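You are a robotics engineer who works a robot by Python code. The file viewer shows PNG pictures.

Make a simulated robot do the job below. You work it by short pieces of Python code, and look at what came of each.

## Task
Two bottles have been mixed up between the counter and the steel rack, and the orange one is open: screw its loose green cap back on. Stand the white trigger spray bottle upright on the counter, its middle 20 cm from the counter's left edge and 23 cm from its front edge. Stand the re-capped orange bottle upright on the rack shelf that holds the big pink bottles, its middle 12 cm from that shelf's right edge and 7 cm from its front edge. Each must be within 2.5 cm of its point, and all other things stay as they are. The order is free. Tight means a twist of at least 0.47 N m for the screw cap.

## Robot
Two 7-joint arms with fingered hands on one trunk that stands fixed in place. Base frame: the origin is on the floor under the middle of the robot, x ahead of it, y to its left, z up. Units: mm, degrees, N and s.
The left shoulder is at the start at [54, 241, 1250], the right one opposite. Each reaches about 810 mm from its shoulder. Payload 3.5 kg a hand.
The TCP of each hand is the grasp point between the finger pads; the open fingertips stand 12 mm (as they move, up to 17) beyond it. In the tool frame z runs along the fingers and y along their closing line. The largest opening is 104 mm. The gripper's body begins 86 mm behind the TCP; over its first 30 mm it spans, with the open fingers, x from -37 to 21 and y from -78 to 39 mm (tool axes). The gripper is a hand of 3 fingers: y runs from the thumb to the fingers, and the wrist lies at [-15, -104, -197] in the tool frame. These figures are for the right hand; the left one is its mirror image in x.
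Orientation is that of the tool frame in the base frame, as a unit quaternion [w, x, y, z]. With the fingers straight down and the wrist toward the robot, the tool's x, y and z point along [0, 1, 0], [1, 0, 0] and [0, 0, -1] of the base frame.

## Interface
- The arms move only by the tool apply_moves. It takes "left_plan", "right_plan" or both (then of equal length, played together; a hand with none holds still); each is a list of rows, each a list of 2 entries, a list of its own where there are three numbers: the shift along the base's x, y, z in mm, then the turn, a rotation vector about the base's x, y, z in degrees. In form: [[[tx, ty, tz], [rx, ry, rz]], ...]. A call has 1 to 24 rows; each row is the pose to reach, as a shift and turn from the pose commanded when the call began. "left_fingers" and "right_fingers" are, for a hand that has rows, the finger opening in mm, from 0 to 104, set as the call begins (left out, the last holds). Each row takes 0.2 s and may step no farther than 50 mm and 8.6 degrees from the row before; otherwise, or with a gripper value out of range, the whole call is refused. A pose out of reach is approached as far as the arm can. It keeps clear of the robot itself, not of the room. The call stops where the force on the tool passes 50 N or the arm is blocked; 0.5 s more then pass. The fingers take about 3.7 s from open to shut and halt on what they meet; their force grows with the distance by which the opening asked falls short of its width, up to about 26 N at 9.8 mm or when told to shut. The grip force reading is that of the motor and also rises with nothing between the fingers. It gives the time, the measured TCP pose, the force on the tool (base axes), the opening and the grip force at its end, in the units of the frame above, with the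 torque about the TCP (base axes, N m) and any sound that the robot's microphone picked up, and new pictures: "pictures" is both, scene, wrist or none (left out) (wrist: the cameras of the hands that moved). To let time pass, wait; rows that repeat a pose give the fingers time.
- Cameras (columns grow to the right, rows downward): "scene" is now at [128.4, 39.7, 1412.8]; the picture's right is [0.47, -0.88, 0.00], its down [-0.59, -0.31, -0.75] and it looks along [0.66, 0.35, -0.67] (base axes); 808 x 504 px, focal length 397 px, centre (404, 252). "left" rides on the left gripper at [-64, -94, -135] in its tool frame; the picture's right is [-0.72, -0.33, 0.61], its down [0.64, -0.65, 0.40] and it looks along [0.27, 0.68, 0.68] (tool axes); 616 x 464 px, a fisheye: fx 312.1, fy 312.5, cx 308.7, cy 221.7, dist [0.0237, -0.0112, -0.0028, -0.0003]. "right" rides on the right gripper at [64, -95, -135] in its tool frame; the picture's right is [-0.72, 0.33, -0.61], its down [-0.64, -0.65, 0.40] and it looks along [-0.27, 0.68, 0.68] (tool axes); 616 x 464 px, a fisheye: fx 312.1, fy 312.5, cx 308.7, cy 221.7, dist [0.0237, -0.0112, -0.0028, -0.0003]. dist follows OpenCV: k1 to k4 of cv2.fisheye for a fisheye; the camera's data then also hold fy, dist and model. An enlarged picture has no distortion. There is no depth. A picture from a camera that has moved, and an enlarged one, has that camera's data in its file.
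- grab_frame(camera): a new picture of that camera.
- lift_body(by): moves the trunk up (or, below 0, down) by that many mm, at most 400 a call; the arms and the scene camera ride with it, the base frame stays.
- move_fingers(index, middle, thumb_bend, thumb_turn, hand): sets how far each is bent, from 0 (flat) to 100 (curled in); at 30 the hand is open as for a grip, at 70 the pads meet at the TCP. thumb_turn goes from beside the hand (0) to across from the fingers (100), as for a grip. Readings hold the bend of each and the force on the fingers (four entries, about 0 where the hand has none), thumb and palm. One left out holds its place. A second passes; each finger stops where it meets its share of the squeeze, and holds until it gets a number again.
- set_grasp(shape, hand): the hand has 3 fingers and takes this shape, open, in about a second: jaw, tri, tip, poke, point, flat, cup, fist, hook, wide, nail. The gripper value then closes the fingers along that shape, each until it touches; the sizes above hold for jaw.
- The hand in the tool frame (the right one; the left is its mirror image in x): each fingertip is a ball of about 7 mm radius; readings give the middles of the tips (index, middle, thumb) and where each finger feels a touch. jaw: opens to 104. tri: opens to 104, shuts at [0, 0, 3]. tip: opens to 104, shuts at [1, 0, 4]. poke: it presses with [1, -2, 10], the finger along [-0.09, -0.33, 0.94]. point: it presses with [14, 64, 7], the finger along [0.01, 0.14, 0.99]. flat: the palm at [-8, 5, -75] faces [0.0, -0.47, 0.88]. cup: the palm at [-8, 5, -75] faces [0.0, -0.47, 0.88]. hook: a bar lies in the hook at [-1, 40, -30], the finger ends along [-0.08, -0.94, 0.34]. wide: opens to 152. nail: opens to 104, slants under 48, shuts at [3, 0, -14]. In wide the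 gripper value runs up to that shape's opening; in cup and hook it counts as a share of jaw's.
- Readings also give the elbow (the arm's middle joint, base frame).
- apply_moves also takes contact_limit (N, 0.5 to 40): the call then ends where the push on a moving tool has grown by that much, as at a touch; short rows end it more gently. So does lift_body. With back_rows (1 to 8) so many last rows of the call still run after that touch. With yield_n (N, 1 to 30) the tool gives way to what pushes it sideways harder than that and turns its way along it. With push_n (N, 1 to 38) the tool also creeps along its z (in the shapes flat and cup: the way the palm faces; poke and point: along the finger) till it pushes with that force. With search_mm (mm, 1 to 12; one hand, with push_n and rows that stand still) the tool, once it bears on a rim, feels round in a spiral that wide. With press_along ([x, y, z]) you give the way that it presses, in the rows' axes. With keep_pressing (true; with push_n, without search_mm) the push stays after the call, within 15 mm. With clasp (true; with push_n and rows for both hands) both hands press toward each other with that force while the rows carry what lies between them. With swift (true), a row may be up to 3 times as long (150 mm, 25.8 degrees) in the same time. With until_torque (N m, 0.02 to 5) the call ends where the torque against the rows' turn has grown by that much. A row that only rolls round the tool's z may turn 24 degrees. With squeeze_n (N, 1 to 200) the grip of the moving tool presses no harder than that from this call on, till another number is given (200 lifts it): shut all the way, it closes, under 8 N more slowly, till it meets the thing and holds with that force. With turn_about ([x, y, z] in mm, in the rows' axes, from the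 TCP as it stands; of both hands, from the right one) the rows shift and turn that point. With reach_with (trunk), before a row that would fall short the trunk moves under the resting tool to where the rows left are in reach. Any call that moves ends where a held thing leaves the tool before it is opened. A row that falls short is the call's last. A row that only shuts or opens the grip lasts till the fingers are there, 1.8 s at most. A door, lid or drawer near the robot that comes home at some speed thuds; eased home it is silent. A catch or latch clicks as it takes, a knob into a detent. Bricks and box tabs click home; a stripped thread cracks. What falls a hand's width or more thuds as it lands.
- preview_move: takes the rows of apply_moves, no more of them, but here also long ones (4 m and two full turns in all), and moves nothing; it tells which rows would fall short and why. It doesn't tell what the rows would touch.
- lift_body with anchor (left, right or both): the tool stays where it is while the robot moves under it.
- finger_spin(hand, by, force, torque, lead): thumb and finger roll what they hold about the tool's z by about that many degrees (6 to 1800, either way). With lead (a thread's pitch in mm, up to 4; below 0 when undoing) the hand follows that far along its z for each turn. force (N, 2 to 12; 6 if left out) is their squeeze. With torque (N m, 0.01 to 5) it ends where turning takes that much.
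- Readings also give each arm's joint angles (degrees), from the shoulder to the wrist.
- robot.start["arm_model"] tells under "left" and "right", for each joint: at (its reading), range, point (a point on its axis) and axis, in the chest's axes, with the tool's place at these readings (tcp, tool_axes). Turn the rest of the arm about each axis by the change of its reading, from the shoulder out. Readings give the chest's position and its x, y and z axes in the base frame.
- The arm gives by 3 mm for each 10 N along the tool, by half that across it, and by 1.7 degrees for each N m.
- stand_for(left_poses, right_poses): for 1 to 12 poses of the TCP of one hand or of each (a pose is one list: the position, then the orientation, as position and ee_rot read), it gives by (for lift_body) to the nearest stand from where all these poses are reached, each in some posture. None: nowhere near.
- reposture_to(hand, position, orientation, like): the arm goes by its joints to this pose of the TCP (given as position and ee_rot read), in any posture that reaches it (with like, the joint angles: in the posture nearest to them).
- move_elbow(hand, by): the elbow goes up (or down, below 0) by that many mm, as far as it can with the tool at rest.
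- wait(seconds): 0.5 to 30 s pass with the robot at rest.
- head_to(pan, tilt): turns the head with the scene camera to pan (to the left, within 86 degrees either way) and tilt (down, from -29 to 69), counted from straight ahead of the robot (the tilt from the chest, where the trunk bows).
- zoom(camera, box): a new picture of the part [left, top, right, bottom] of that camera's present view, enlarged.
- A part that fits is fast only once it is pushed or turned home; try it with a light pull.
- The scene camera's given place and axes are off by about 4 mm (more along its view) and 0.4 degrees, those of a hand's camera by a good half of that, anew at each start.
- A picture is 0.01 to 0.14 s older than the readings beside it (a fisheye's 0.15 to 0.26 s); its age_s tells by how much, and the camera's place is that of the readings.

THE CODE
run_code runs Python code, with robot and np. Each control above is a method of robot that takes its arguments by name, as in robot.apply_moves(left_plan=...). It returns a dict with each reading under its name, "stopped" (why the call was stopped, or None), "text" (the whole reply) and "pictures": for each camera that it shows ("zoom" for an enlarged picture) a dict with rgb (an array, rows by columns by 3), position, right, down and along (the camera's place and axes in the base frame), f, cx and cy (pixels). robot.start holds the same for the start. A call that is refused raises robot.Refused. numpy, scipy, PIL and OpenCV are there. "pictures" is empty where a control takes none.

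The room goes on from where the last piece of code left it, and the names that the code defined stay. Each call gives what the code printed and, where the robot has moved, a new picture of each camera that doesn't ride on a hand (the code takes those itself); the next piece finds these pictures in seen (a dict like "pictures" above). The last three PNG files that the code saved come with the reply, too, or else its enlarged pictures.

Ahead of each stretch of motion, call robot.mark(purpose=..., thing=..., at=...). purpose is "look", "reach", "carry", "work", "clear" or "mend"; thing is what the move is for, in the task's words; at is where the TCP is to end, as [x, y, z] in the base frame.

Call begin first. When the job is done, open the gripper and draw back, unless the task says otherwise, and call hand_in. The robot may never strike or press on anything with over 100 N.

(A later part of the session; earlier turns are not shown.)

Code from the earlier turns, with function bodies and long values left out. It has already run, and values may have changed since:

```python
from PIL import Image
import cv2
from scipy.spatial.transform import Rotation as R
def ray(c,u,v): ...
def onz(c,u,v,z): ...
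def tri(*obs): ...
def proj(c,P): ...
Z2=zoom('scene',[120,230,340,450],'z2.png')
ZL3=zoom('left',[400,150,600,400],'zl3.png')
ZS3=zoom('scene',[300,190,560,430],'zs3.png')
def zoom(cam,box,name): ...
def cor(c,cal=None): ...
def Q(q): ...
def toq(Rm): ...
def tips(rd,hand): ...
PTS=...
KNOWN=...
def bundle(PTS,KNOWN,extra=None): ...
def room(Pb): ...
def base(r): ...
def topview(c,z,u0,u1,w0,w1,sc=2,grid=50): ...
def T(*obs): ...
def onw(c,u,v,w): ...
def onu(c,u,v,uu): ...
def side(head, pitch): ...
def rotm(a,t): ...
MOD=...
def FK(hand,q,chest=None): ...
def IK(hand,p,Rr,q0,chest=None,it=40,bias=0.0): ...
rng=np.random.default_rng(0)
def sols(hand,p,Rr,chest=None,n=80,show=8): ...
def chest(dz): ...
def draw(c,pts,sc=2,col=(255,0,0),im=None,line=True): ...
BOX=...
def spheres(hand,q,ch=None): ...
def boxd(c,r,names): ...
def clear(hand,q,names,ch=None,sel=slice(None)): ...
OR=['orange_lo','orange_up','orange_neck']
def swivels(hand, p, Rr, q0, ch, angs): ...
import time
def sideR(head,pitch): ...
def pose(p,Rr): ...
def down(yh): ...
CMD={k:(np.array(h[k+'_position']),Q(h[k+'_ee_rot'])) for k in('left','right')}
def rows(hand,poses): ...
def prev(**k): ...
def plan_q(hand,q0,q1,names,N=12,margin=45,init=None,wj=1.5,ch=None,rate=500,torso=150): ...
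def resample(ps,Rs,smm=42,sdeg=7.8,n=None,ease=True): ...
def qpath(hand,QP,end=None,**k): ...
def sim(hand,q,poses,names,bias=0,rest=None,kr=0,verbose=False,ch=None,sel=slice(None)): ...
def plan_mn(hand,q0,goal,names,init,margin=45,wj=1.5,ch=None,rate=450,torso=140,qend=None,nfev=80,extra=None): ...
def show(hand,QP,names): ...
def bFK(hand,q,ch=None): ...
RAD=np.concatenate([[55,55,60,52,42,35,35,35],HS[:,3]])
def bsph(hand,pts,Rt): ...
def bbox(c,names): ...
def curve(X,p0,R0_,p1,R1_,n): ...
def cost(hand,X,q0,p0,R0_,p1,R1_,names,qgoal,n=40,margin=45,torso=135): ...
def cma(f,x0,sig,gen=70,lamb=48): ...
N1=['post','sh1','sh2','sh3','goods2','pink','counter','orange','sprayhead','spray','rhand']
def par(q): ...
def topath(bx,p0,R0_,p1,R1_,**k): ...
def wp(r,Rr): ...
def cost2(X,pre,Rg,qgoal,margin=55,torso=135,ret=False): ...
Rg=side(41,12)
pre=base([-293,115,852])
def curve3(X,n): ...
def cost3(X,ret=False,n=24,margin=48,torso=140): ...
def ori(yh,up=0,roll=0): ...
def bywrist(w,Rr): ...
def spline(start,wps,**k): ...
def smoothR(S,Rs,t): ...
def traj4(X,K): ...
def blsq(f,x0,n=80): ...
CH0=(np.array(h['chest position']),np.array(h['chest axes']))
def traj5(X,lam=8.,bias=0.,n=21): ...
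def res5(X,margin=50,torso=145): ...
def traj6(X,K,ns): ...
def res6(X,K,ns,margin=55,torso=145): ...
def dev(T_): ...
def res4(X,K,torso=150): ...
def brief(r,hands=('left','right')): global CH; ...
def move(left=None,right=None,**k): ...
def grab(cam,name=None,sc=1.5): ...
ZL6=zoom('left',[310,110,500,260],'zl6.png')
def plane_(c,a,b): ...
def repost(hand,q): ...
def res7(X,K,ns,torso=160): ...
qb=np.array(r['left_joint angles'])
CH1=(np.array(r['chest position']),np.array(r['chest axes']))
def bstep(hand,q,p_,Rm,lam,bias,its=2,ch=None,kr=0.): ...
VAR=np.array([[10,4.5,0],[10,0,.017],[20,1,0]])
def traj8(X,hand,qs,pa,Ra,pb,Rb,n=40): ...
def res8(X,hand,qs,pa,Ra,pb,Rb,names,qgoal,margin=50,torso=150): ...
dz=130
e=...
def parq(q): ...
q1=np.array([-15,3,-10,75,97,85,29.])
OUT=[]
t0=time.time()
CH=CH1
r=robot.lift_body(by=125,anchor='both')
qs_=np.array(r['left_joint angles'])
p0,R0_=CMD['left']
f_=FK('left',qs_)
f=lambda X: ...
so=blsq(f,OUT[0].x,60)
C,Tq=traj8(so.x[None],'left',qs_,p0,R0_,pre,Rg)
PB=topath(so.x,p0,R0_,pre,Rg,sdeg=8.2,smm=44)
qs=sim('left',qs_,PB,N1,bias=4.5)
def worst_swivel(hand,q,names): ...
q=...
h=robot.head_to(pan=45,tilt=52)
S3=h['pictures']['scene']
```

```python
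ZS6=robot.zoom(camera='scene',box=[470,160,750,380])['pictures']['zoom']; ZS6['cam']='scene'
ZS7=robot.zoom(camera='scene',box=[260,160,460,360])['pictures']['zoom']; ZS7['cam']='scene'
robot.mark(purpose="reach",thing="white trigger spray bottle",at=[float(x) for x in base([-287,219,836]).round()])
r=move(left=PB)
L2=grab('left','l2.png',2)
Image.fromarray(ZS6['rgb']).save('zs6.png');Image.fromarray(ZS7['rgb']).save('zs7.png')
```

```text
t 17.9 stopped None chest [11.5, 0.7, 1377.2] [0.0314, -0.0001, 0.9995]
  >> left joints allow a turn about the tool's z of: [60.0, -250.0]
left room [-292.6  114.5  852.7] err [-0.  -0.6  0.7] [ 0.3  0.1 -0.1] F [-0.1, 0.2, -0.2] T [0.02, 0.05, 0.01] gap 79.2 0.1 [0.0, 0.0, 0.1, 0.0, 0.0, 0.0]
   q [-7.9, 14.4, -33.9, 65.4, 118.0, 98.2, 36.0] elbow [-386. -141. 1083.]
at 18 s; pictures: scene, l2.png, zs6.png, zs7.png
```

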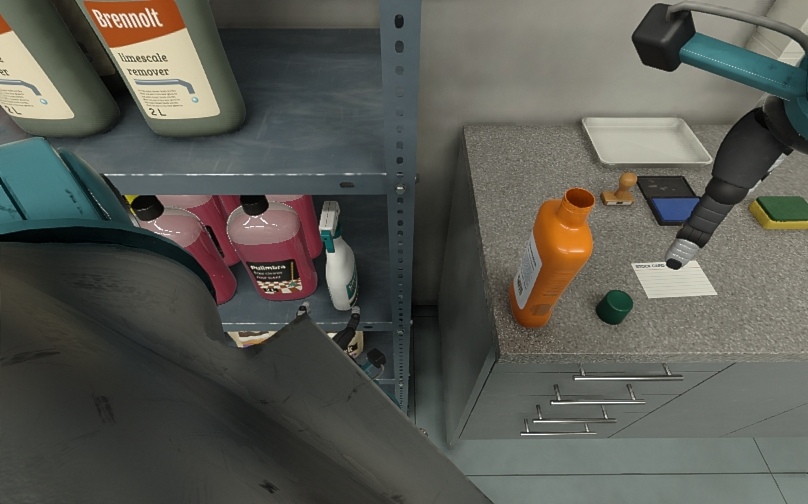

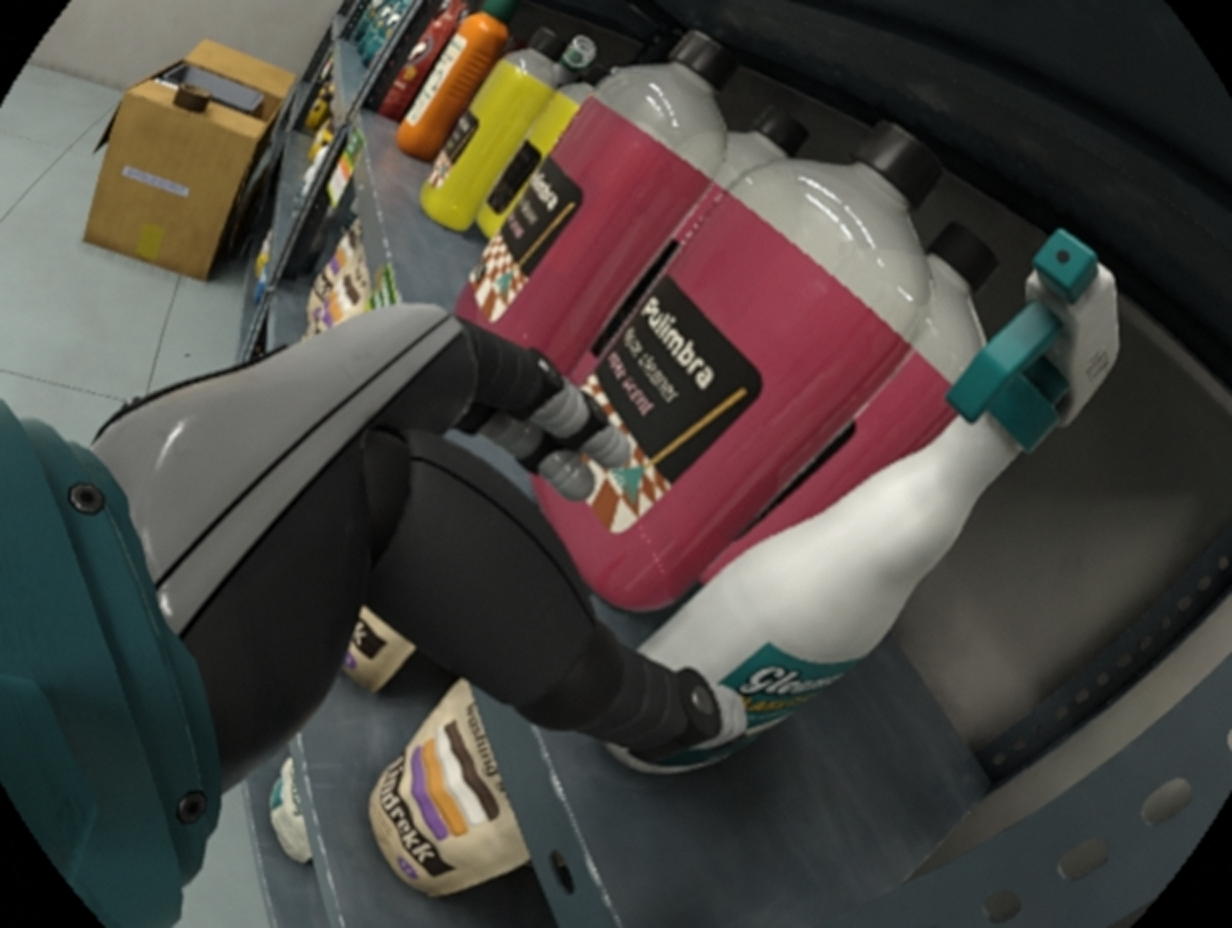

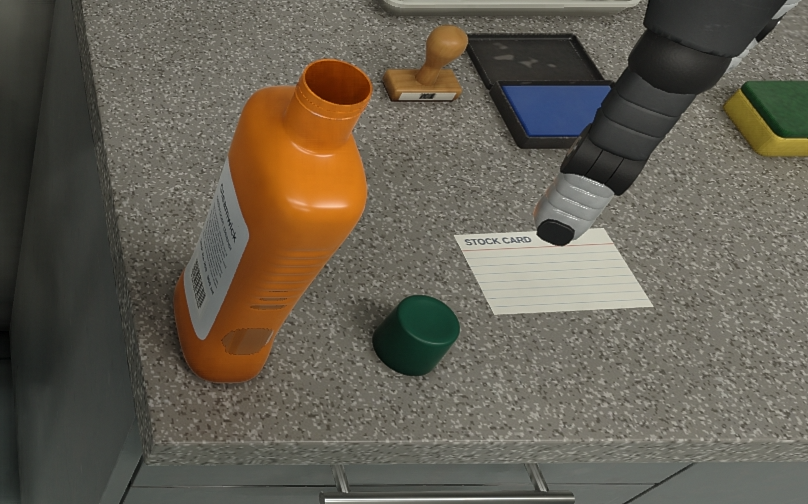

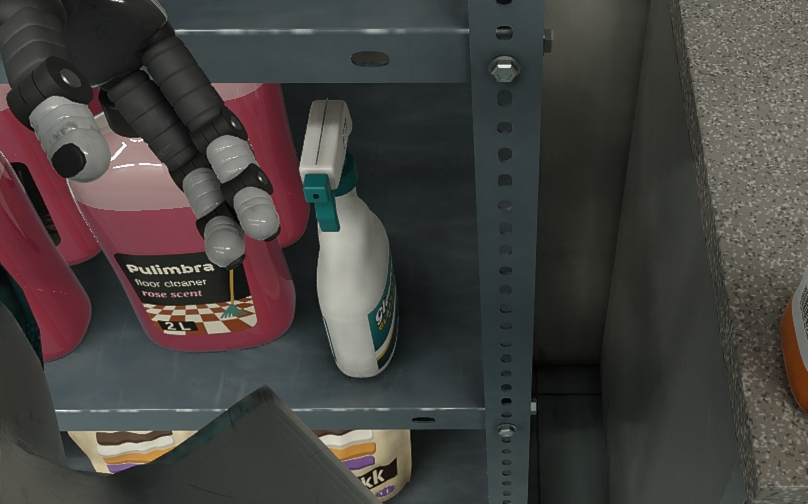

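```python
def h2(u,v): return (u+.5)/2-.5,(v+.5)/2-.5
PTS['nozzle']=[(Z2,297,187),(ZS3,343.5,155.5),(ZL6,216.5,278.5),(ZS7,316,196.5),(L2,*h2(1063,257))]
PTS['slotL']=[(Z2,503,425),(ZS3,395,409),(ZL6,338,446),(ZS7,423.5,419),(L2,*h2(561,872))]
PTS['mop']=[(Z2,224.5,291),(ZS3,259.5,205),(L2,*h2(743,391))]
PTS['boltL']=[(Z2,600,411),(ZS3,471,443),(ZL3,232,325),(ZS7,506,430.5)]
PTS['boltU']+=[(ZS7,504.5,70)]; PTS['slotU']+=[(ZS7,370,59),(ZL6,282,219)]
PTS['cardA']+=[(ZS6,454.5,235)];PTS['cardC']+=[(ZS6,653,306)];PTS['cardD']+=[(ZS6,494,314)];PTS['mouth']+=[(ZS6,336.5,82.5)];PTS['cap']+=[(ZS6,429.5,320)];PTS['knob']+=[(ZS6,447,44)]
CAL,P,ZC=bundle(PTS,KNOWN)
for n in P: print(n,room(P[n]).round(1))
def sup(c,a,b,z,n=2.6,yaw=0):
    t=np.linspace(0,2*np.pi,60); x=a*np.sign(np.cos(t))*np.abs(np.cos(t))**(2/n); y=b*np.sign(np.sin(t))*np.abs(np.sin(t))**(2/n); cy,sy=np.cos(np.radians(yaw)),np.sin(np.radians(yaw))
    return base(np.stack([c[0]+x*cy-y*sy,c[1]+x*sy+y*cy,0*t+z],1))
def lines(c,ls,sc=2,col=(255,0,0)):
    im=cv2.resize(c['rgb'],None,fx=sc,fy=sc,interpolation=cv2.INTER_CUBIC)
    for l_ in ls:
        px=(((proj(cor(c),l_)+.5)*sc-.5)*16).round().astype(np.int32); cv2.polylines(im,[px.reshape(-1,1,2)],False,col,1,cv2.LINE_AA,4)
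    return im
zs=room(P['shL'])[2]; cc=(-287,217)
ls=[sup(cc,27,42,zs+8),sup(cc,29,44,zs+90),sup(cc,17,17,zs+215,2)]
Image.fromarray(lines(L2,ls)).save('a.png'); Image.fromarray(np.hstack([lines(ZS7,ls)[:,400:1000],lines(ZL6,ls)[:1008,200:900]])).save('b.png')
```

```text
cost 28.436804010885645 117 max 2.746198981795658
[[ 2.694  2.347  6.416 -0.4    0.307  0.143]
 [-0.283 -1.617 -3.709  0.01  -0.105 -0.111]
 [-2.589 -0.473 -1.541  0.016  0.026 -0.154]] 913.9314078014381 2.020385709206482
cardA [695.6  56.4 914.2] [2.  0.7 2. ]
cardB [790.  -28.5 913.9] [2.6 1.1 2.1]
cardC [738.7 -83.9 914.1] [2.6 1.  2.2]
cardD [645.5   0.6 914. ] [2.1 0.7 2.2]
mouth [ 479.9  144.  1176.3] [0.8 0.5 1. ]
cFL [376.5 123.6 913.5] [1.1 1.  2.1]
cFLb [376.9 122.4 878.4] [0.8 0.6 1.9]
cBL [808.6 553.3 913.9] [3.3 2.4 2.2]
boltU [ 360.7  334.8 1142.8] [0.6 0.5 1.1]
boltL [360.5 335.8 715.8] [0.8 1.  2.8]
slotU [ 314.9  391.2 1144.5] [0.4 0.5 1.1]
shU [ 353.6  353.5 1163.6] [1.  1.1 1.8]
shL [353.3 353.8 742.9] [1.2 1.3 4.3]
cap [570.3  35.5 954.2] [2.7 0.6 3.2]
knob [821.4 153.8 979.9] [7.2 1.3 5.2]
flyA [ 987.3 -233.8  914.1] [4.2 2.1 2.3]
flyB [1082.7 -307.8  913.7] [5.  2.8 2.3]
tile [270.5 174.2   0. ] [3.9 4.7 2. ]
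nozzle [ 292.3  444.  1002.9] [0.7 1.  1. ]
slotL [311.2 385.6 737.2] [1.  1.2 2.7]
mop [256.1 531.7 886.1] [0.8 2.  1.5]
cardA [272.2 178.2 914.2]
cardB [398.9 185.3 913.9]
cardC [402.1 109.9 914.1]
cardD [276.5 103.3 914. ]
mouth [  58.    86.8 1176.3]
cFL [ -0.4  -0.9 913.5]
cFLb [  0.8  -1.5 878.4]
cBL [ -0.8 608.5 913.9]
boltU [-161.4  136.7 1142.8]
boltL [-162.2  137.3  715.8]
slotU [-233.6  144.  1144.5]
shU [-179.6  144.9 1163.6]
shL [-180.1  144.8  742.9]
cap [198.7  74.5 954.2]
knob [291.7 336.1 979.9]
flyA [683.7 180.7 914.1]
flyB [803.4 196.2 913.7]
tile [-111.   -40.4    0. ]
nozzle [-287.   165.1 1002.9]
slotL [-232.3  137.4  737.2]
mop [-374.8  201.3  886.1]
at 18 s; pictures: a.png, b.png
```

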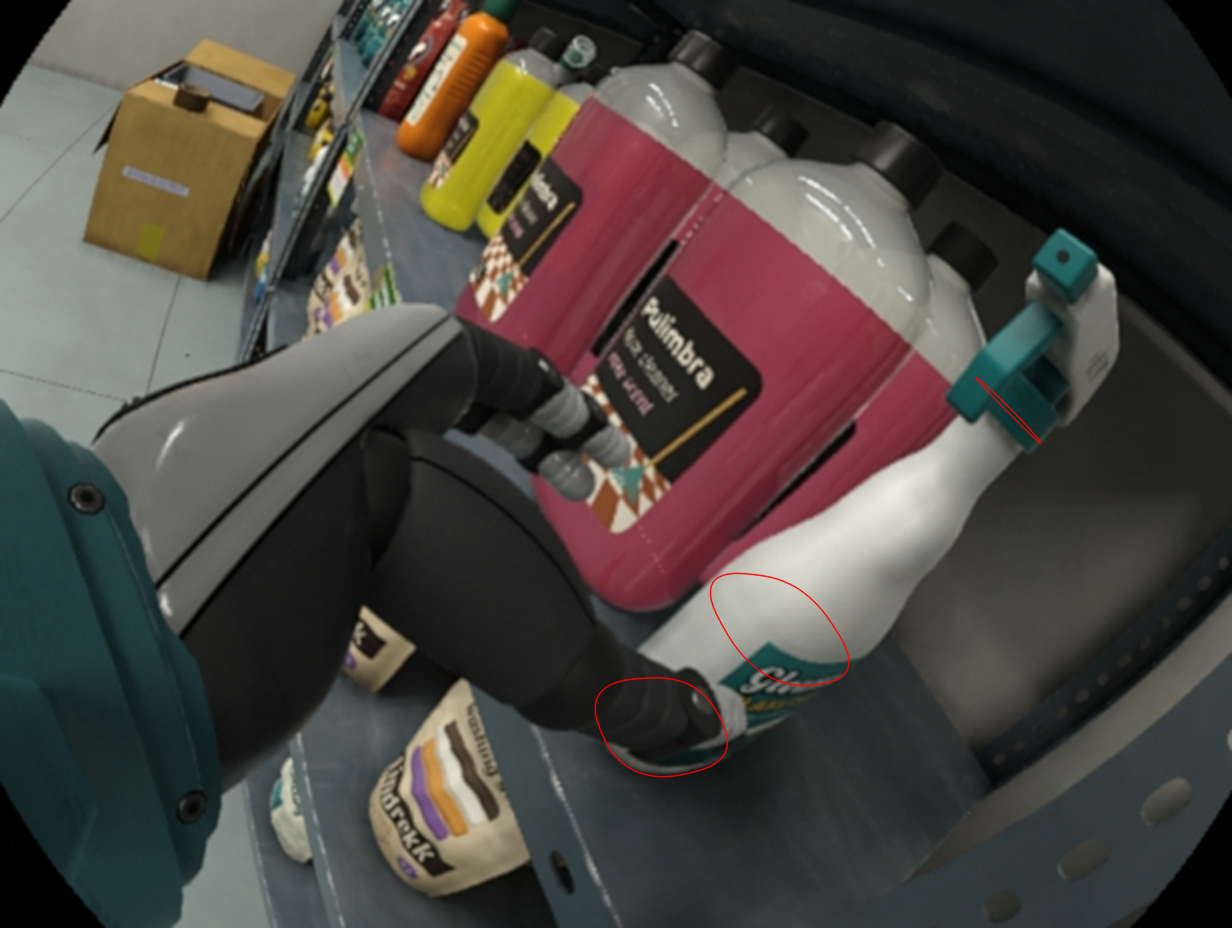

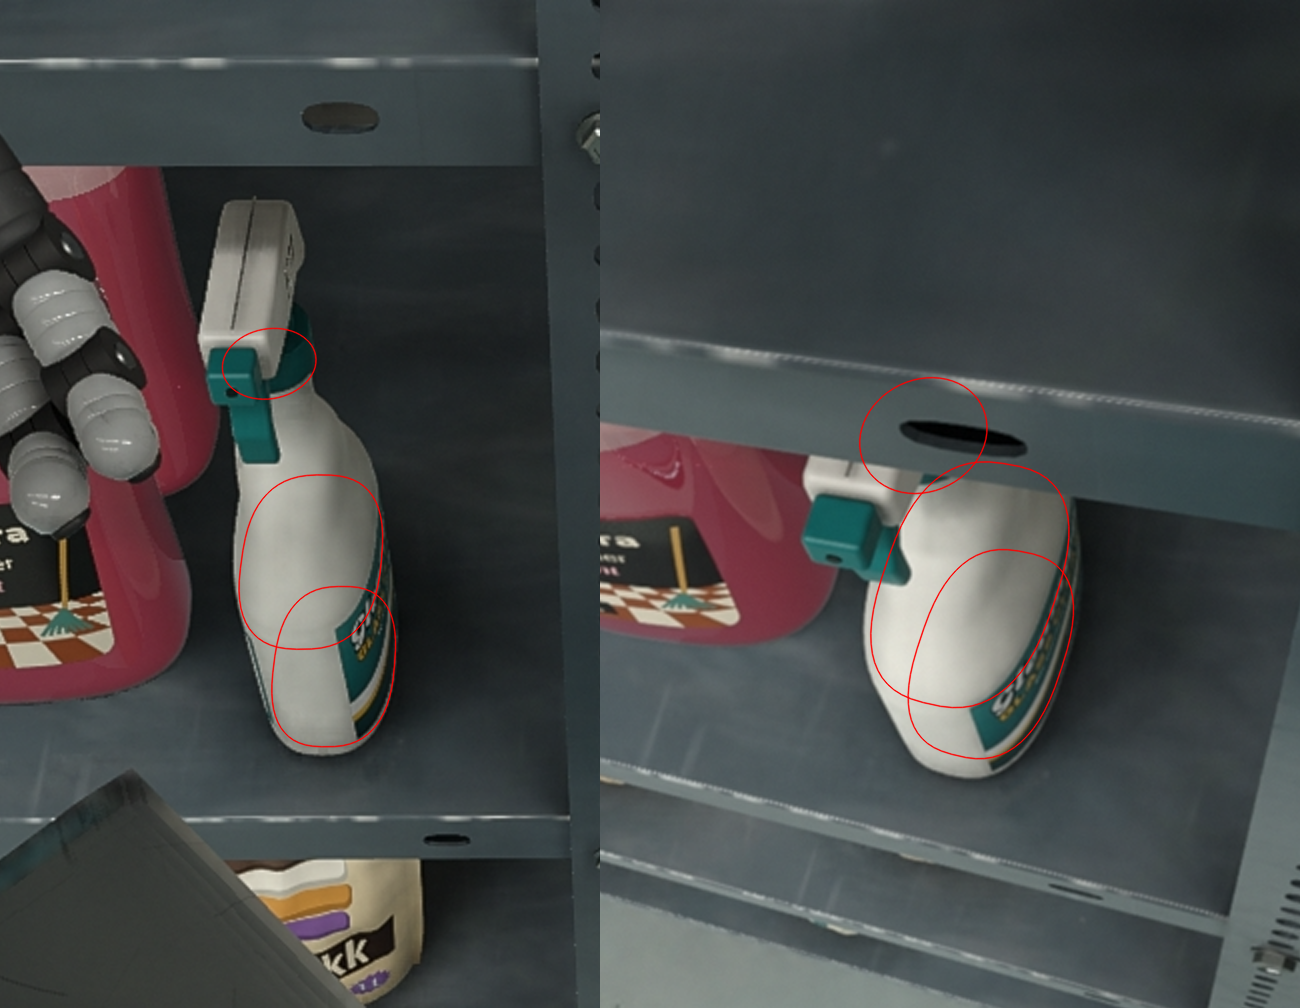

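```python
print(onw(L2,*h2(561,872),144),onw(L2,*h2(612,910),145),onw(L2,*h2(548,762),145),onw(L2,*h2(380,220),145))
for c,u,v in PTS['slotL']: print(onw(c,u,v,144).round(1),room(c['position']).round())
ZL7=zoom('left',[240,300,520,464],'zl7.png')
ZL8=zoom('left',[440,90,590,260],'zl8.png')
```

```text
[-234.448  144.     729.347] [-211.922  145.     748.717] [-277.774  145.     746.385] [-846.545  145.     728.469]
[-234.6  144.   723.6] [-116. -236. 1413.]
[-233.4  144.   724.6] [-165. -236. 1413.]
[-235.   144.   694.7] [-173.   35. 1413.]
[-234.1  144.   724.7] [-160. -261. 1522.]
[-234.4  144.   729.3] [-205.  -10.  944.]
zl7.png (616, 616, 3) 456.0
zl8.png (616, 616, 3) 670.3
at 18 s; pictures: zl7.png, zl8.png
```

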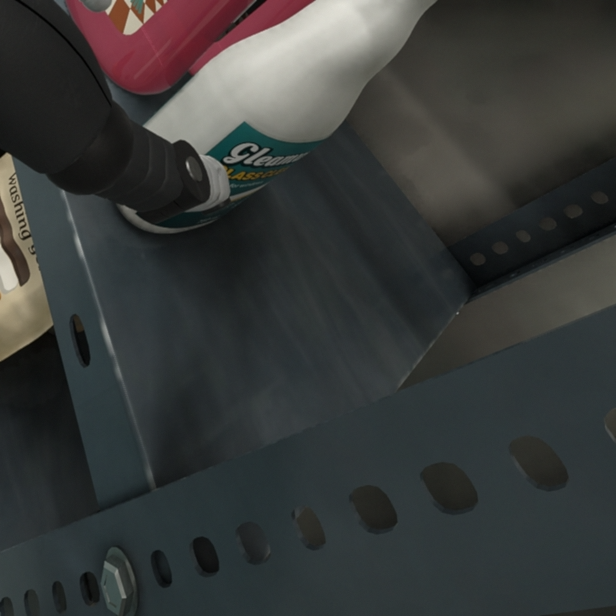

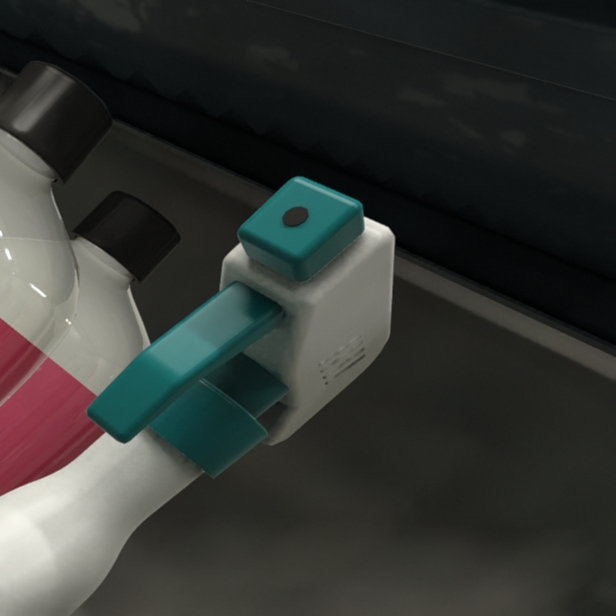

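```python
Rg=side(43,12); G=base([-287,216,823])
PC=[(base([-291.5,127,845]),side(41.7,12)),(base([-289,152,831]),side(42.7,12)),(base([-288,180,824]),Rg),(base([-287.3,204,823]),Rg),(G,Rg)]
print(prev(left=PC))
r=move(left=PC)
L3=grab('left','l3.png',1.5)
if not r['stopped'] and max(r['left_finger forces'])<1 and np.linalg.norm(r['left_wrist_force'])<2.5:
    r=move(left=[(G,Rg)],left_fingers=0)
    print(r['left_fingertips'],r['left_bend'])
    L4=grab('left','l4.png',1.5)
```

```text
every row is in reach
t 19.3 stopped None chest [11.3, 0.8, 1377.2] [0.0312, 0.0, 0.9995]
  >> left joints allow a turn about the tool's z of: [0.0, -210.0]
left room [-286.8  215.9  824.1] err [ 0.1 -0.2  1.1] [-0.2  0.  -0.1] F [0.0, 0.0, -0.6] T [0.01, -0.01, 0.0] gap 79.2 0.1 [0.1, 0.1, 0.0, 0.0, 0.0, 0.1]
   q [11.6, 10.9, -29.9, 32.0, 119.6, 82.3, 44.6] elbow [-304.  -77. 1084.]
t 21.2 stopped None chest [11.3, 0.9, 1377.2] [0.0312, 0.0, 0.9995]
  >> left_mean force: [-0.3, 0.51, -0.07]
  >> left_touch: [[-5.1, 27.2, 3.7], [11.1, 27.1, 3.3], [0.4, -28.9, 3.6]]
  >> right_mean force: [0.05, 0.04, -0.08]
  >> left joints allow a turn about the tool's z of: [0.0, -210.0]
left room [-287.1  216.   824.2] err [-0.   0.1  1.2] [-0.2  0.  -0.1] F [0.0, 0.8, -0.2] T [0.03, 0.03, 0.0] gap 46.6 26.1 [17.1, 9.0, 0.1, 0.0, 25.2, 0.0]
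   q [11.6, 10.9, -29.9, 32.0, 119.6, 82.3, 44.5] elbow [-304.  -77. 1084.]
[[-6.3, 30.4, 3.7], [11.3, 31.1, 3.8], [1.2, -32.7, 2.5]] [52.0, 51.0, 54.0, 100.0]
at 21 s; pictures: scene, l3.png, l4.png
```

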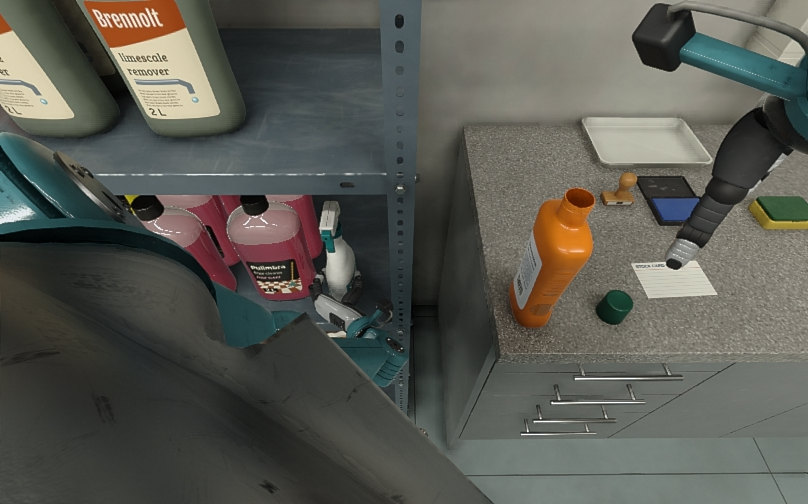

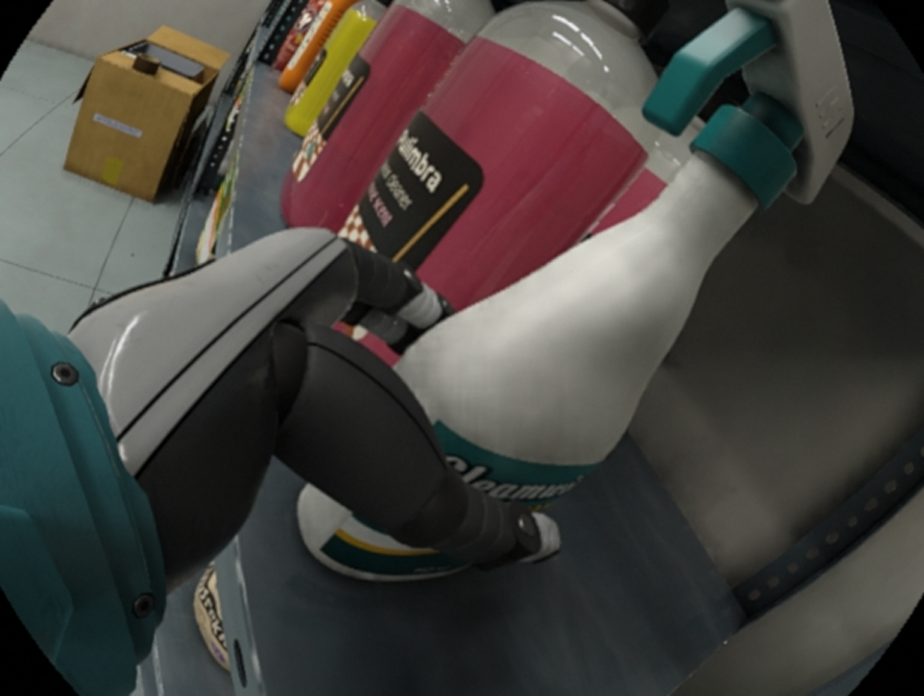

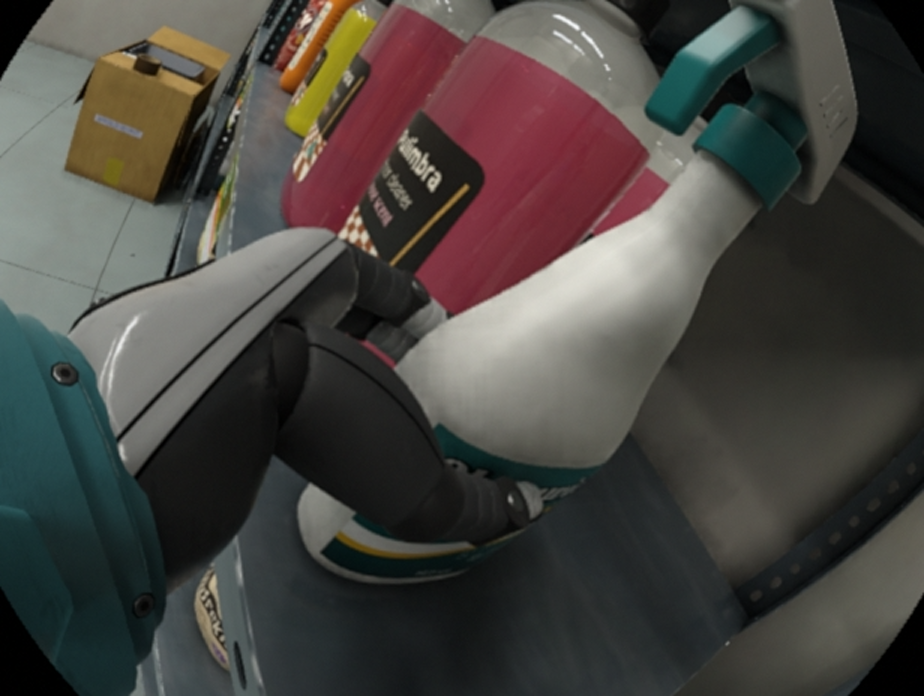

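```python
GL=(np.array(r['left_position']),Q(r['left_ee_rot']))
print('head width',[room(onz(cor(ZS7),u,v,1014)).round(1) for u,v in[(300,168),(333,168),(313,101),(346,101),(327.5,99),(316,164)]])
print('side face',[onu(ZL8,u,v,-274.5).round(0) for u,v in[(303,297),(393,232),(391,335),(278,443),(290,380),(342,362)]])
print('collar',[onw(ZL8,u,v,215).round(0) for u,v in[(212,477),(268,432)]], 'ribs',T((ZL8,342,362),(L3,830/1.5,112/1.5)))
CH2=CH
def feas(hand,p_,R_,ch,n=40):
    rg=MOD[hand][4]; o={}
    for i in range(n):
        q,e,pts=IK(hand,p_,R_,rng.uniform(rg[:,0],rg[:,1]),ch,50)
        if e<.5 and q[1]<90: o.setdefault(int(np.sign(q[5])),[]).append(np.append(q,pts[3][2]))
    for k,v in sorted(o.items()):
        v=np.array(v); v=v[v[:,7].argsort()]; print('    ',k,v[0].round(),v[v[:,1].argmax()].round(),v[-1].round())
for yh in(-30,-15,30,60,80,100):
    print('screw',yh); feas('right',base([58,87,1170]),down(yh),CH0)
for yh in(30,50,70):
    print('cap',yh); feas('right',base([199,75,940]),down(yh),CH0)
```

```text
head width [array([-297.9,  180.5, 1014. ]), array([-276. ,  180.5, 1014. ]), array([-296.7,  242.9, 1014. ]), array([-273.6,  242.9, 1014. ]), array([-286.8,  244.9, 1014. ]), array([-287.7,  184. , 1014. ])]
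side face [array([-274.,  173.,  991.]), array([-274.,  179., 1011.]), array([-274.,  235., 1007.]), array([-274.,  249.,  971.]), array([-274.,  211.,  982.]), array([-274.,  226.,  994.])]
collar [array([-269.,  215.,  952.]), array([-269.,  215.,  969.])] ribs (array([-279.1,  241.6,  997.2]), [0.1, 0.1])
screw -30
screw -15
     -1 [  97.  -23.  -65.   63.   39. -113.   83. 1268.] [ 109.  -20.  -81.   63.   62. -103.   92. 1317.] [ 134.  -23. -115.   63.  104.  -77.   95. 1408.]
     1 [ 101.  -21.  -71.   63. -132.  110.  -93. 1286.] [ 112.  -19.  -85.   63. -113.  100.  -87. 1330.] [ 128.  -21. -107.   63.  -87.   84.  -84. 1390.]
screw 30
     -1 [  75.  -23.  -39.   79.   20. -107.   28. 1175.] [ 109.   -4.  -84.   79.   73.  -76.   56. 1325.] [ 121.   -4.  -98.   79.   86.  -64.   59. 1375.]
     1 [  91.  -10.  -61.   79. -131.   94. -134. 1239.] [ 113.   -4.  -88.   79. -104.   72. -123. 1340.] [ 154.  -23. -141.   79.  -24.   28. -150. 1468.]
screw 60
     -1 [  74.  -23.  -29.   74.   33. -102.   -3. 1172.] [ 115.    0.  -93.   74.   99.  -57.   17. 1347.] [ 149.  -20. -147.   75. -164.  -32.  -35. 1459.]
     1 [  83.  -12.  -46.   75. -127.   92. -172. 1204.] [ 104.   -1.  -78.   74.  -96.   68. -163. 1299.] [ 148.  -19. -145.   74.   12.   31.  148. 1458.]
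screw 80
     -1 [  78.  -23.  -25.   65.   44. -102.  -23. 1190.] [  99.   -3.  -71.   65.   93.  -72.  -12. 1280.] [ 142.  -18. -147.   65. -158.  -45.  -59. 1436.]
     1 [  78.  -23.  -25.   65. -136.  102.  157. 1190.] [ 116.   -2.  -99.   65.  -56.   55.  162. 1352.] [ 131.   -7. -123.   65.  -20.   45.  145. 1407.]
screw 100
     -1 [  86.  -23.  -26.   48.   57. -101.  -44. 1228.] [ 109.   -8.  -89.   48.  127.  -72.  -45. 1320.] [ 131.  -19. -144.   48. -163.  -63.  -72. 1395.]
     1 [  86.  -23.  -26.   48. -123.  101.  136. 1228.] [ 105.   -8.  -80.   48.  -64.   75.  137. 1304.] [ 132.  -20. -146.   48.   19.   64.  107. 1396.]
cap 30
     -1 [  42.  -22.  -13.   75.   -4.  -79.  -10. 1043.] [  79.   10.  -87.   75.   50.  -56.   43. 1166.] [ 114.   -8. -147.   75.   84.  -16.   70. 1320.]
     1 [  50.   -6.  -36.   75. -164.   77. -170. 1051.] [  56.    1.  -49.   75. -153.   73. -160. 1072.] [ 114.   -8. -147.   75.  -96.   16. -110. 1320.]
cap 50
     -1 [  47.  -17.  -13.   69.   14.  -81.  -28. 1054.] [  80.   11.  -87.   69.   70.  -48.   10. 1171.] [ 101.    6. -124.   69.   99.  -25.   14. 1262.]
     1 [  55.   -1.  -40.   69. -143.   72.  170. 1072.] [  76.   11.  -79.   69. -115.   52. -172. 1152.] [ 111.   -4. -146.   69.  -34.   12.  167. 1306.]
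cap 70
     -1 [  54.  -19.   -4.   57.   20.  -85.  -53. 1082.] [  84.    8.  -92.   57.   99.  -47.  -29. 1187.] [ 104.   -1. -138.   57.  164.  -28.  -55. 1272.]
     1 [  54.  -20.   -2.   57. -162.   85.  126. 1083.] [  86.    8.  -97.   57.  -76.   44.  151. 1196.] [ 105.   -2. -141.   57.  -11.   28.  122. 1276.]
at 21 s; pictures: none, as the robot has not moved
```

```python
qL=np.array(r['left_joint angles']); qR=np.array(r['right_joint angles'])
CMD['right']=(np.array(r['right_position']),Q(r['right_ee_rot'])); print(CMD['right'][0])
N2=['post','sh1','sh2','sh3','goods2','pink','counter']+OR
HL=(base([-62,-15,1065]),side(-36,12))
PL=spline(CMD['left'],[(base([-286,205,841]),Rg),(base([-282,110,850]),side(40,12)),(base([-225,45,900]),side(15,12)),(base([-130,0,1015]),side(-20,12)),HL],smm=34,sdeg=7)
print(len(PL)); ql=sim('left',qL,PL,N2,bias=4.5,verbose=True)
OG=(base([58,87,1020]),side(-43,12))
PL2=spline(HL,[(base([-45,70,1035]),side(-41,12)),(base([-5,85,1022]),OG[1]),OG],smm=30); ql2=sim('left',ql[-1],PL2,N2,bias=4.5,verbose=True)
hd=-36+1.8+180
HR=(HL[0]+[0,0,176],sideR(hd,38)); HRp=(HR[0]-HR[1].apply([0,0,75]),HR[1]); print(room(HRp[0]))
PR=spline(CMD['right'],[HRp],n=len(PL)); qr=sim('right',qR,PR,N2,bias=4.5,verbose=True)
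print(prev(left=PL,right=PR))
PR2=spline(HR,[(base([30,-25,1245]),sideR(135,38)),(base([140,-5,1250]),sideR(105,38)),(base([190,110,1270]),sideR(75,38))],smm=30,sdeg=6); qr2=sim('right',qr[-1],[HR]+PR2,N2,bias=4.5,verbose=True)
```

```text
[ 407.7   33.7 1284.8]
16
0 [  6.  13. -27.  45. 119.  86.  38.] tcp [-286.  209.  838.] elb [-332.  -91. 1082.] (26, 'fing2', 'pink') 0
1 [ -0.  12. -26.  54. 116.  90.  35.] tcp [-285.  177.  845.] elb [-352. -115. 1078.] (34, 'fing2', 'pink') 0
2 [ -5.  11. -26.  60. 113.  92.  35.] tcp [-284.  144.  847.] elb [-365. -139. 1077.] (34, 'th3', 'post') 0
3 [-10.   9. -26.  64. 109.  93.  34.] tcp [-282.  111.  850.] elb [-376. -162. 1078.] (43, 'th3', 'post') 0
4 [-15.  10. -28.  71. 105.  93.  32.] tcp [-270.   84.  861.] elb [-397. -181. 1082.] (63, 'th3', 'post') 0
5 [-19.  11. -31.  77. 101.  91.  30.] tcp [-255.   67.  874.] elb [-417. -191. 1088.] (81, 'th3', 'post') 0
6 [-22.  13. -33.  82.  97.  89.  28.] tcp [-239.   55.  887.] elb [-435. -196. 1095.] (99, 'th3', 'post') 0
7 [-25.  15. -35.  88.  94.  86.  25.] tcp [-222.   43.  903.] elb [-452. -198. 1103.] (99, 'fing2', 'post') 0
8 [-28.  18. -36.  94.  92.  83.  22.] tcp [-205.   32.  923.] elb [-471. -195. 1112.] (86, 'fing2', 'post') 0
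9 [-30.  22. -38. 101.  91.  79.  18.] tcp [-188.   23.  945.] elb [-488. -189. 1121.] (75, 'fing2', 'post') 0
10 [-32.  26. -39. 108.  90.  75.  14.] tcp [-170.   14.  969.] elb [-504. -179. 1131.] (68, 'fing2', 'post') 0
11 [-33.  29. -40. 114.  90.  71.  10.] tcp [-150.    7.  994.] elb [-516. -167. 1139.] (67, 'fing2', 'post') 0
12 [-32.  32. -41. 120.  92.  66.   6.] tcp [-128.   -1. 1017.] elb [-522. -152. 1145.] (71, 'fing2', 'post') 0
13 [-30.  35. -41. 125.  96.  61.   0.] tcp [-103.   -7. 1037.] elb [-522. -137. 1146.] (77, 'fing2', 'post') 0
14 [-27.  36. -42. 128. 101.  57.  -5.] tcp [ -76.  -13. 1056.] elb [-517. -122. 1144.] (86, 'fing1', 'post') 0
15 [-25.  37. -42. 130. 104.  55.  -9.] tcp [ -62.  -15. 1065.] elb [-512. -114. 1141.] (89, 'fing2', 'orange_up') 0
bias 4.5 kr 0 end [-25.  37. -42. 130. 104.  55.  -9.] elbow [-512. -114. 1141.] worst (34, 'th3', 'post', 2) err 0
0 [-24.  39. -41. 129. 106.  53.  -7.] tcp [ -62.   -1. 1061.] elb [-512. -102. 1145.] (77, 'fing1', 'post') 0
1 [-21.  42. -39. 126. 109.  50.  -4.] tcp [ -59.   26. 1053.] elb [-511.  -81. 1150.] (51, 'knuckle', 'post') 0
2 [-18.  44. -37. 122. 111.  46.  -0.] tcp [ -53.   53. 1044.] elb [-506.  -64. 1153.] (24, 'knuckle', 'post') 0
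3 [-13.  44. -37. 116. 112.  41.   3.] tcp [ -40.   75. 1032.] elb [-493.  -51. 1149.] (13, 'knuckle', 'post') 0
4 [ -8.  41. -38. 112. 113.  38.   1.] tcp [ -14.   84. 1023.] elb [-471.  -46. 1137.] (29, 'palm2', 'post') 0
5 [ -3.  37. -40. 108. 116.  38.  -2.] tcp [  15.   86. 1021.] elb [-446.  -46. 1124.] (9, 'fing2', 'orange_lo') 0
6 [  1.  33. -42. 105. 119.  37.  -6.] tcp [  44.   87. 1020.] elb [-419.  -45. 1113.] (-1, 'fing2', 'orange_lo') 0
7 [  3.  31. -43. 103. 119.  38.  -7.] tcp [  58.   87. 1020.] elb [-406.  -45. 1109.] (-2, 'fing1', 'orange_lo') 0
bias 4.5 kr 0 end [  3.  31. -43. 103. 119.  38.  -7.] elbow [-406.  -45. 1109.] worst (-2, 'fing1', 'orange_lo', 7) err 0
[  -3.985   -3.723 1287.175]
0 [ 108.   10.  -85.  108. -109.   95.  -85.] tcp [  82.  -41. 1285.] elb [ 236. -315. 1464.] (123, 'fing2', 'orange_neck') 0
1 [ 108.   12.  -85.  109. -107.   90.  -87.] tcp [  76.  -38. 1285.] elb [ 244. -323. 1462.] (117, 'fing2', 'orange_neck') 0
2 [ 107.   14.  -84.  109. -106.   85.  -89.] tcp [  71.  -36. 1285.] elb [ 251. -331. 1458.] (111, 'fing2', 'orange_neck') 0
3 [ 106.   16.  -84.  109. -105.   80.  -92.] tcp [  65.  -33. 1285.] elb [ 257. -337. 1452.] (106, 'fing2', 'orange_neck') 0
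4 [ 104.   18.  -83.  109. -103.   76.  -96.] tcp [  59.  -31. 1286.] elb [ 263. -343. 1445.] (101, 'fing2', 'orange_neck') 0
5 [ 103.   19.  -82.  109. -102.   72.  -99.] tcp [  53.  -28. 1286.] elb [ 268. -348. 1436.] (98, 'fing2', 'orange_neck') 0
6 [ 101.   20.  -82.  108. -100.   68. -104.] tcp [  47.  -25. 1286.] elb [ 272. -352. 1427.] (96, 'fing2', 'orange_neck') 0
7 [  99.   21.  -81.  107.  -97.   65. -108.] tcp [  41.  -23. 1286.] elb [ 275. -354. 1417.] (95, 'fing2', 'orange_neck') 0
8 [  97.   21.  -79.  105.  -94.   62. -113.] tcp [  35.  -20. 1286.] elb [ 278. -355. 1406.] (94, 'fing2', 'orange_neck') 0
9 [  94.   22.  -78.  104.  -91.   59. -119.] tcp [  29.  -18. 1286.] elb [ 279. -355. 1394.] (93, 'fing2', 'orange_neck') 0
10 [  91.   21.  -77.  101.  -87.   57. -125.] tcp [  23.  -15. 1286.] elb [ 279. -354. 1381.] (93, 'fing2', 'orange_neck') 0
11 [  89.   21.  -75.   99.  -83.   56. -131.] tcp [  17.  -13. 1287.] elb [ 277. -351. 1368.] (95, 'fing2', 'orange_neck') 0
12 [  86.   20.  -73.   96.  -79.   55. -138.] tcp [  11.  -10. 1287.] elb [ 274. -347. 1354.] (97, 'fing2', 'orange_neck') 0
13 [  83.   18.  -71.   93.  -75.   56. -145.] tcp [   5.   -8. 1287.] elb [ 269. -342. 1339.] (101, 'fing2', 'orange_neck') 0
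14 [  80.   16.  -69.   90.  -71.   57. -151.] tcp [  -1.   -5. 1287.] elb [ 262. -335. 1325.] (106, 'fing2', 'orange_neck') 0
15 [  78.   15.  -67.   88.  -69.   58. -154.] tcp [  -4.   -4. 1287.] elb [ 257. -331. 1317.] (109, 'fing2', 'orange_neck') 0
bias 4.5 kr 0 end [  78.   15.  -67.   88.  -69.   58. -154.] elbow [ 257. -331. 1317.] worst (93, 'fing2', 'orange_neck', 9) err 0
every row is in reach
0 [  74.   14.  -74.   96.  -78.   49. -146.] tcp [ -62.  -15. 1241.] elb [ 248. -328. 1293.] (98, 'knuckle', 'orange_neck') 0
1 [  74.   16.  -73.   97.  -78.   49. -147.] tcp [ -48.  -18. 1242.] elb [ 254. -337. 1293.] (93, 'knuckle', 'orange_neck') 0
2 [  73.   20.  -71.   99.  -78.   49. -147.] tcp [ -20.  -22. 1243.] elb [ 266. -356. 1292.] (82, 'fing1', 'orange_neck') 0
3 [  73.   24.  -70.  100.  -78.   49. -146.] tcp [   8.  -24. 1244.] elb [ 276. -374. 1293.] (68, 'fing2', 'orange_neck') 0
4 [  73.   27.  -70.  101.  -80.   48. -144.] tcp [  37.  -25. 1245.] elb [ 284. -392. 1295.] (62, 'fing2', 'orange_neck') 0
5 [  73.   31.  -69.  102.  -82.   46. -139.] tcp [  64.  -23. 1246.] elb [ 291. -409. 1298.] (62, 'fing2', 'orange_neck') 0
6 [  73.   34.  -70.  103.  -87.   44. -134.] tcp [  87.  -20. 1247.] elb [ 297. -422. 1302.] (66, 'fing2', 'orange_neck') 0
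7 [  74.   36.  -70.  105.  -92.   42. -127.] tcp [ 107.  -16. 1248.] elb [ 300. -433. 1306.] (77, 'fing2', 'orange_neck') 0
8 [  75.   37.  -71.  106.  -98.   41. -118.] tcp [ 124.  -11. 1249.] elb [ 303. -440. 1309.] (91, 'fing2', 'orange_neck') 0
9 [  75.   38.  -72.  107. -106.   41. -109.] tcp [ 139.   -5. 1250.] elb [ 304. -443. 1312.] (106, 'fing2', 'orange_neck') 0
10 [  75.   38.  -72.  108. -115.   42.  -99.] tcp [ 152.    4. 1252.] elb [ 304. -441. 1312.] (120, 'fing2', 'orange_neck') 0
11 [  75.   35.  -71.  106. -122.   45.  -91.] tcp [ 164.   20. 1255.] elb [ 301. -429. 1311.] (123, 'th3', 'orange_neck') 0
12 [  76.   32.  -71.  104. -129.   48.  -83.] tcp [ 174.   42. 1259.] elb [ 295. -410. 1311.] (111, 'th3', 'orange_neck') 0
13 [  77.   27.  -71.   99. -135.   52.  -77.] tcp [ 183.   69. 1263.] elb [ 286. -386. 1312.] (103, 'th3', 'orange_neck') 0
14 [  78.   21.  -71.   94. -140.   55.  -72.] tcp [ 188.   96. 1268.] elb [ 274. -359. 1316.] (101, 'th3', 'orange_neck') 0
15 [  79.   18.  -72.   90. -142.   56.  -70.] tcp [ 190.  110. 1270.] elb [ 267. -345. 1320.] (103, 'th3', 'orange_neck') 0
bias 4.5 kr 0 end [  79.   18.  -72.   90. -142.   56.  -70.] elbow [ 267. -345. 1320.] worst (62, 'fing2', 'orange_neck', 4) err 0
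at 21 s; pictures: scene
```

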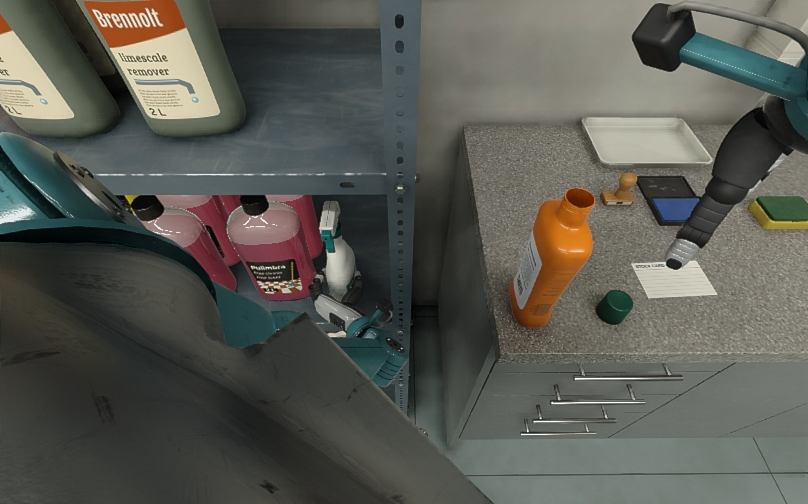

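```python
PT=26
HR=(HL[0]+[0,0,177],sideR(hd,PT)); HRp=(HR[0]-HR[1].apply([0,0,75]),HR[1]); print(room(HRp[0]))
pr0,Rr0=CMD['right']; qg=np.array([80,18,-72,88,115,-45,30.])
def wpr(r_,Rr): return np.concatenate([base(r_)-pr0,3*(Rr*Rr0.inv()).as_rotvec(degrees=True)])
BOX['held']=([-120,-50,900],[-25,20,1260]); best=None
for mids in([([70,-45,1280],sideR(105,45)),([40,-30,1270],sideR(118,10))],[([70,-45,1270],sideR(115,40)),([40,-30,1250],sideR(125,5))],[([70,-45,1270],sideR(100,35)),([40,-30,1250],sideR(115,0))]):
    f=lambda X:res8(X,'right',qR,pr0,Rr0,*HRp,N2,qg,torso=140)
    so=blsq(f,np.concatenate([wpr(*m) for m in mids]),40); C,Tq=traj8(so.x[None],'right',qR,pr0,Rr0,*HRp); print(so.cost,Tq[:,-1].round())
    if best is None or so.cost<best.cost: best=so
PR=topath(best.x,pr0,Rr0,*HRp); print(len(PR)); qr=sim('right',qR,PR,N2,bias=4.5,verbose=True)
for p_,R_ in PR:
    z=R_.apply([0,0,1]); print(np.degrees([np.arctan2(z[1],z[0]),-np.arcsin(z[2]),np.arcsin(R_.apply([0,1,0])[2])]).round(),end=' ')
```

```text
[   4.171   -2.138 1274.878]
62961.20749653085 [[  70.   14.  -63.   83.  -62.   59. -160.]
 [  70.   14.  -63.   83.  -63.   59. -160.]
 [  69.   14.  -61.   83.  -64.   60. -159.]]
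62961.20762667898 [[  70.   14.  -63.   83.  -62.   59. -160.]
 [  70.   14.  -63.   83.  -63.   59. -160.]
 [  69.   14.  -61.   83.  -64.   60. -159.]]
62961.20748992476 [[  70.   14.  -63.   83.  -62.   59. -160.]
 [  70.   14.  -63.   83.  -63.   59. -160.]
 [  69.   14.  -61.   83.  -64.   60. -159.]]
12
0 [ 108.   11.  -85.  108. -109.   93.  -86.] tcp [  82.  -40. 1284.] elb [ 239. -317. 1461.] (121, 'fing2', 'orange_neck') 0
1 [ 106.   14.  -84.  109. -108.   86.  -90.] tcp [  76.  -34. 1281.] elb [ 251. -329. 1453.] (109, 'fing2', 'orange_neck') 0
2 [ 104.   17.  -83.  109. -107.   79.  -95.] tcp [  70.  -29. 1279.] elb [ 262. -340. 1441.] (99, 'fing2', 'orange_neck') 0
3 [ 101.   20.  -82.  109. -105.   72. -101.] tcp [  63.  -25. 1277.] elb [ 271. -349. 1427.] (91, 'fing2', 'orange_neck') 0
4 [  98.   22.  -81.  108. -102.   66. -107.] tcp [  56.  -21. 1275.] elb [ 278. -357. 1411.] (86, 'fing2', 'orange_neck') 0
5 [  94.   23.  -79.  106.  -97.   61. -115.] tcp [  49.  -18. 1274.] elb [ 282. -362. 1393.] (83, 'fing2', 'orange_neck') 0
6 [  90.   23.  -77.  103.  -91.   57. -123.] tcp [  41.  -15. 1273.] elb [ 284. -364. 1375.] (81, 'fing2', 'orange_neck') 0
7 [  86.   23.  -75.   99.  -84.   54. -132.] tcp [  33.  -12. 1273.] elb [ 282. -362. 1355.] (80, 'fing2', 'orange_neck') 0
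8 [  81.   22.  -72.   95.  -77.   54. -141.] tcp [  25.   -9. 1273.] elb [ 277. -358. 1333.] (81, 'fing2', 'orange_neck') 0
9 [  77.   19.  -68.   91.  -71.   55. -149.] tcp [  17.   -7. 1274.] elb [ 269. -351. 1310.] (85, 'fing2', 'orange_neck') 0
10 [  72.   16.  -65.   86.  -65.   57. -157.] tcp [   8.   -4. 1274.] elb [ 256. -342. 1289.] (90, 'fing2', 'orange_neck') 0
11 [  70.   14.  -63.   83.  -63.   59. -160.] tcp [   4.   -2. 1275.] elb [ 248. -337. 1278.] (94, 'fing2', 'orange_neck') 0
bias 4.5 kr 0 end [  70.   14.  -63.   83.  -63.   59. -160.] elbow [ 248. -337. 1278.] worst (80, 'fing2', 'orange_neck', 7) err 0
[116.  87.  -1.] [119.  82.  -3.] [122.  77.  -4.] [125.  72.  -5.] [128.  66.  -5.] [131.  60.  -5.] [133.  55.  -5.] [136.  48.  -4.] [139.  42.  -4.] [142.  36.  -2.] [144.  29.  -1.] [146.  26.   0.]
at 21 s; pictures: none, as the robot has not moved
```

```python
PT=34
HR=(HL[0]+[0,0,177],sideR(hd,PT)); HRp=(HR[0]-HR[1].apply([0,0,78]),HR[1])
PL=[(G+[0,0,8],Rg)]+spline((G+[0,0,8],Rg),[(base([-286,203,843]),Rg),(base([-282,110,850]),side(40,12)),(base([-225,45,900]),side(15,12)),(base([-130,0,1015]),side(-20,12)),HL],smm=30,sdeg=6)
PR=spline(CMD['right'],[HRp],n=len(PL)); print(len(PL),prev(left=PL,right=PR))
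robot.mark(purpose="carry",thing="white trigger spray bottle",at=[float(x) for x in HL[0].round()])
r=move(left=PL,right=PR,right_fingers=60)
L5=grab('left','l5.png',1.5); R1=grab('right','r1.png',2)
```

```text
19 every row is in reach
t 25.4 stopped None chest [12.1, 0.3, 1375.7] [0.032, 0.0001, 0.9995]
  >> left_touch: [[-6.4, 25.2, 3.5], [10.3, 26.0, 3.5], [0.5, -29.2, 2.7]]
  >> left joints allow a turn about the tool's z of: [210.0, -40.0]
  >> right joints allow a turn about the tool's z of: [120.0, -10.0]
left room [ -63.   -14.4 1065.9] err [-0.3  1.1  0.9] [-0.1  0.3  0.2] F [-0.4, 0.1, -8.2] T [0.11, 0.05, -0.01] gap 43.4 25.5 [16.3, 9.3, 0.1, 0.1, 25.4, 0.1]
   q [-9.9, 46.3, -60.8, 130.4, 108.0, 69.9, -4.2] elbow [-491.  -41. 1151.]
right room [   2.3   -2.1 1286. ] err [ 1.  -0.2  0.4] [-0.1 -0.1  0.2] F [0.6, 0.4, 0.0] T [0.0, -0.02, 0.0] gap 59.1 0.1 [0.0, 0.0, 0.1, 0.1, 0.1, 0.1]
   q [72.4, 12.8, -60.3, 85.4, -71.6, 62.5, -155.0] elbow [ 247. -327. 1290.]
at 25 s; pictures: scene, l5.png, r1.png
```

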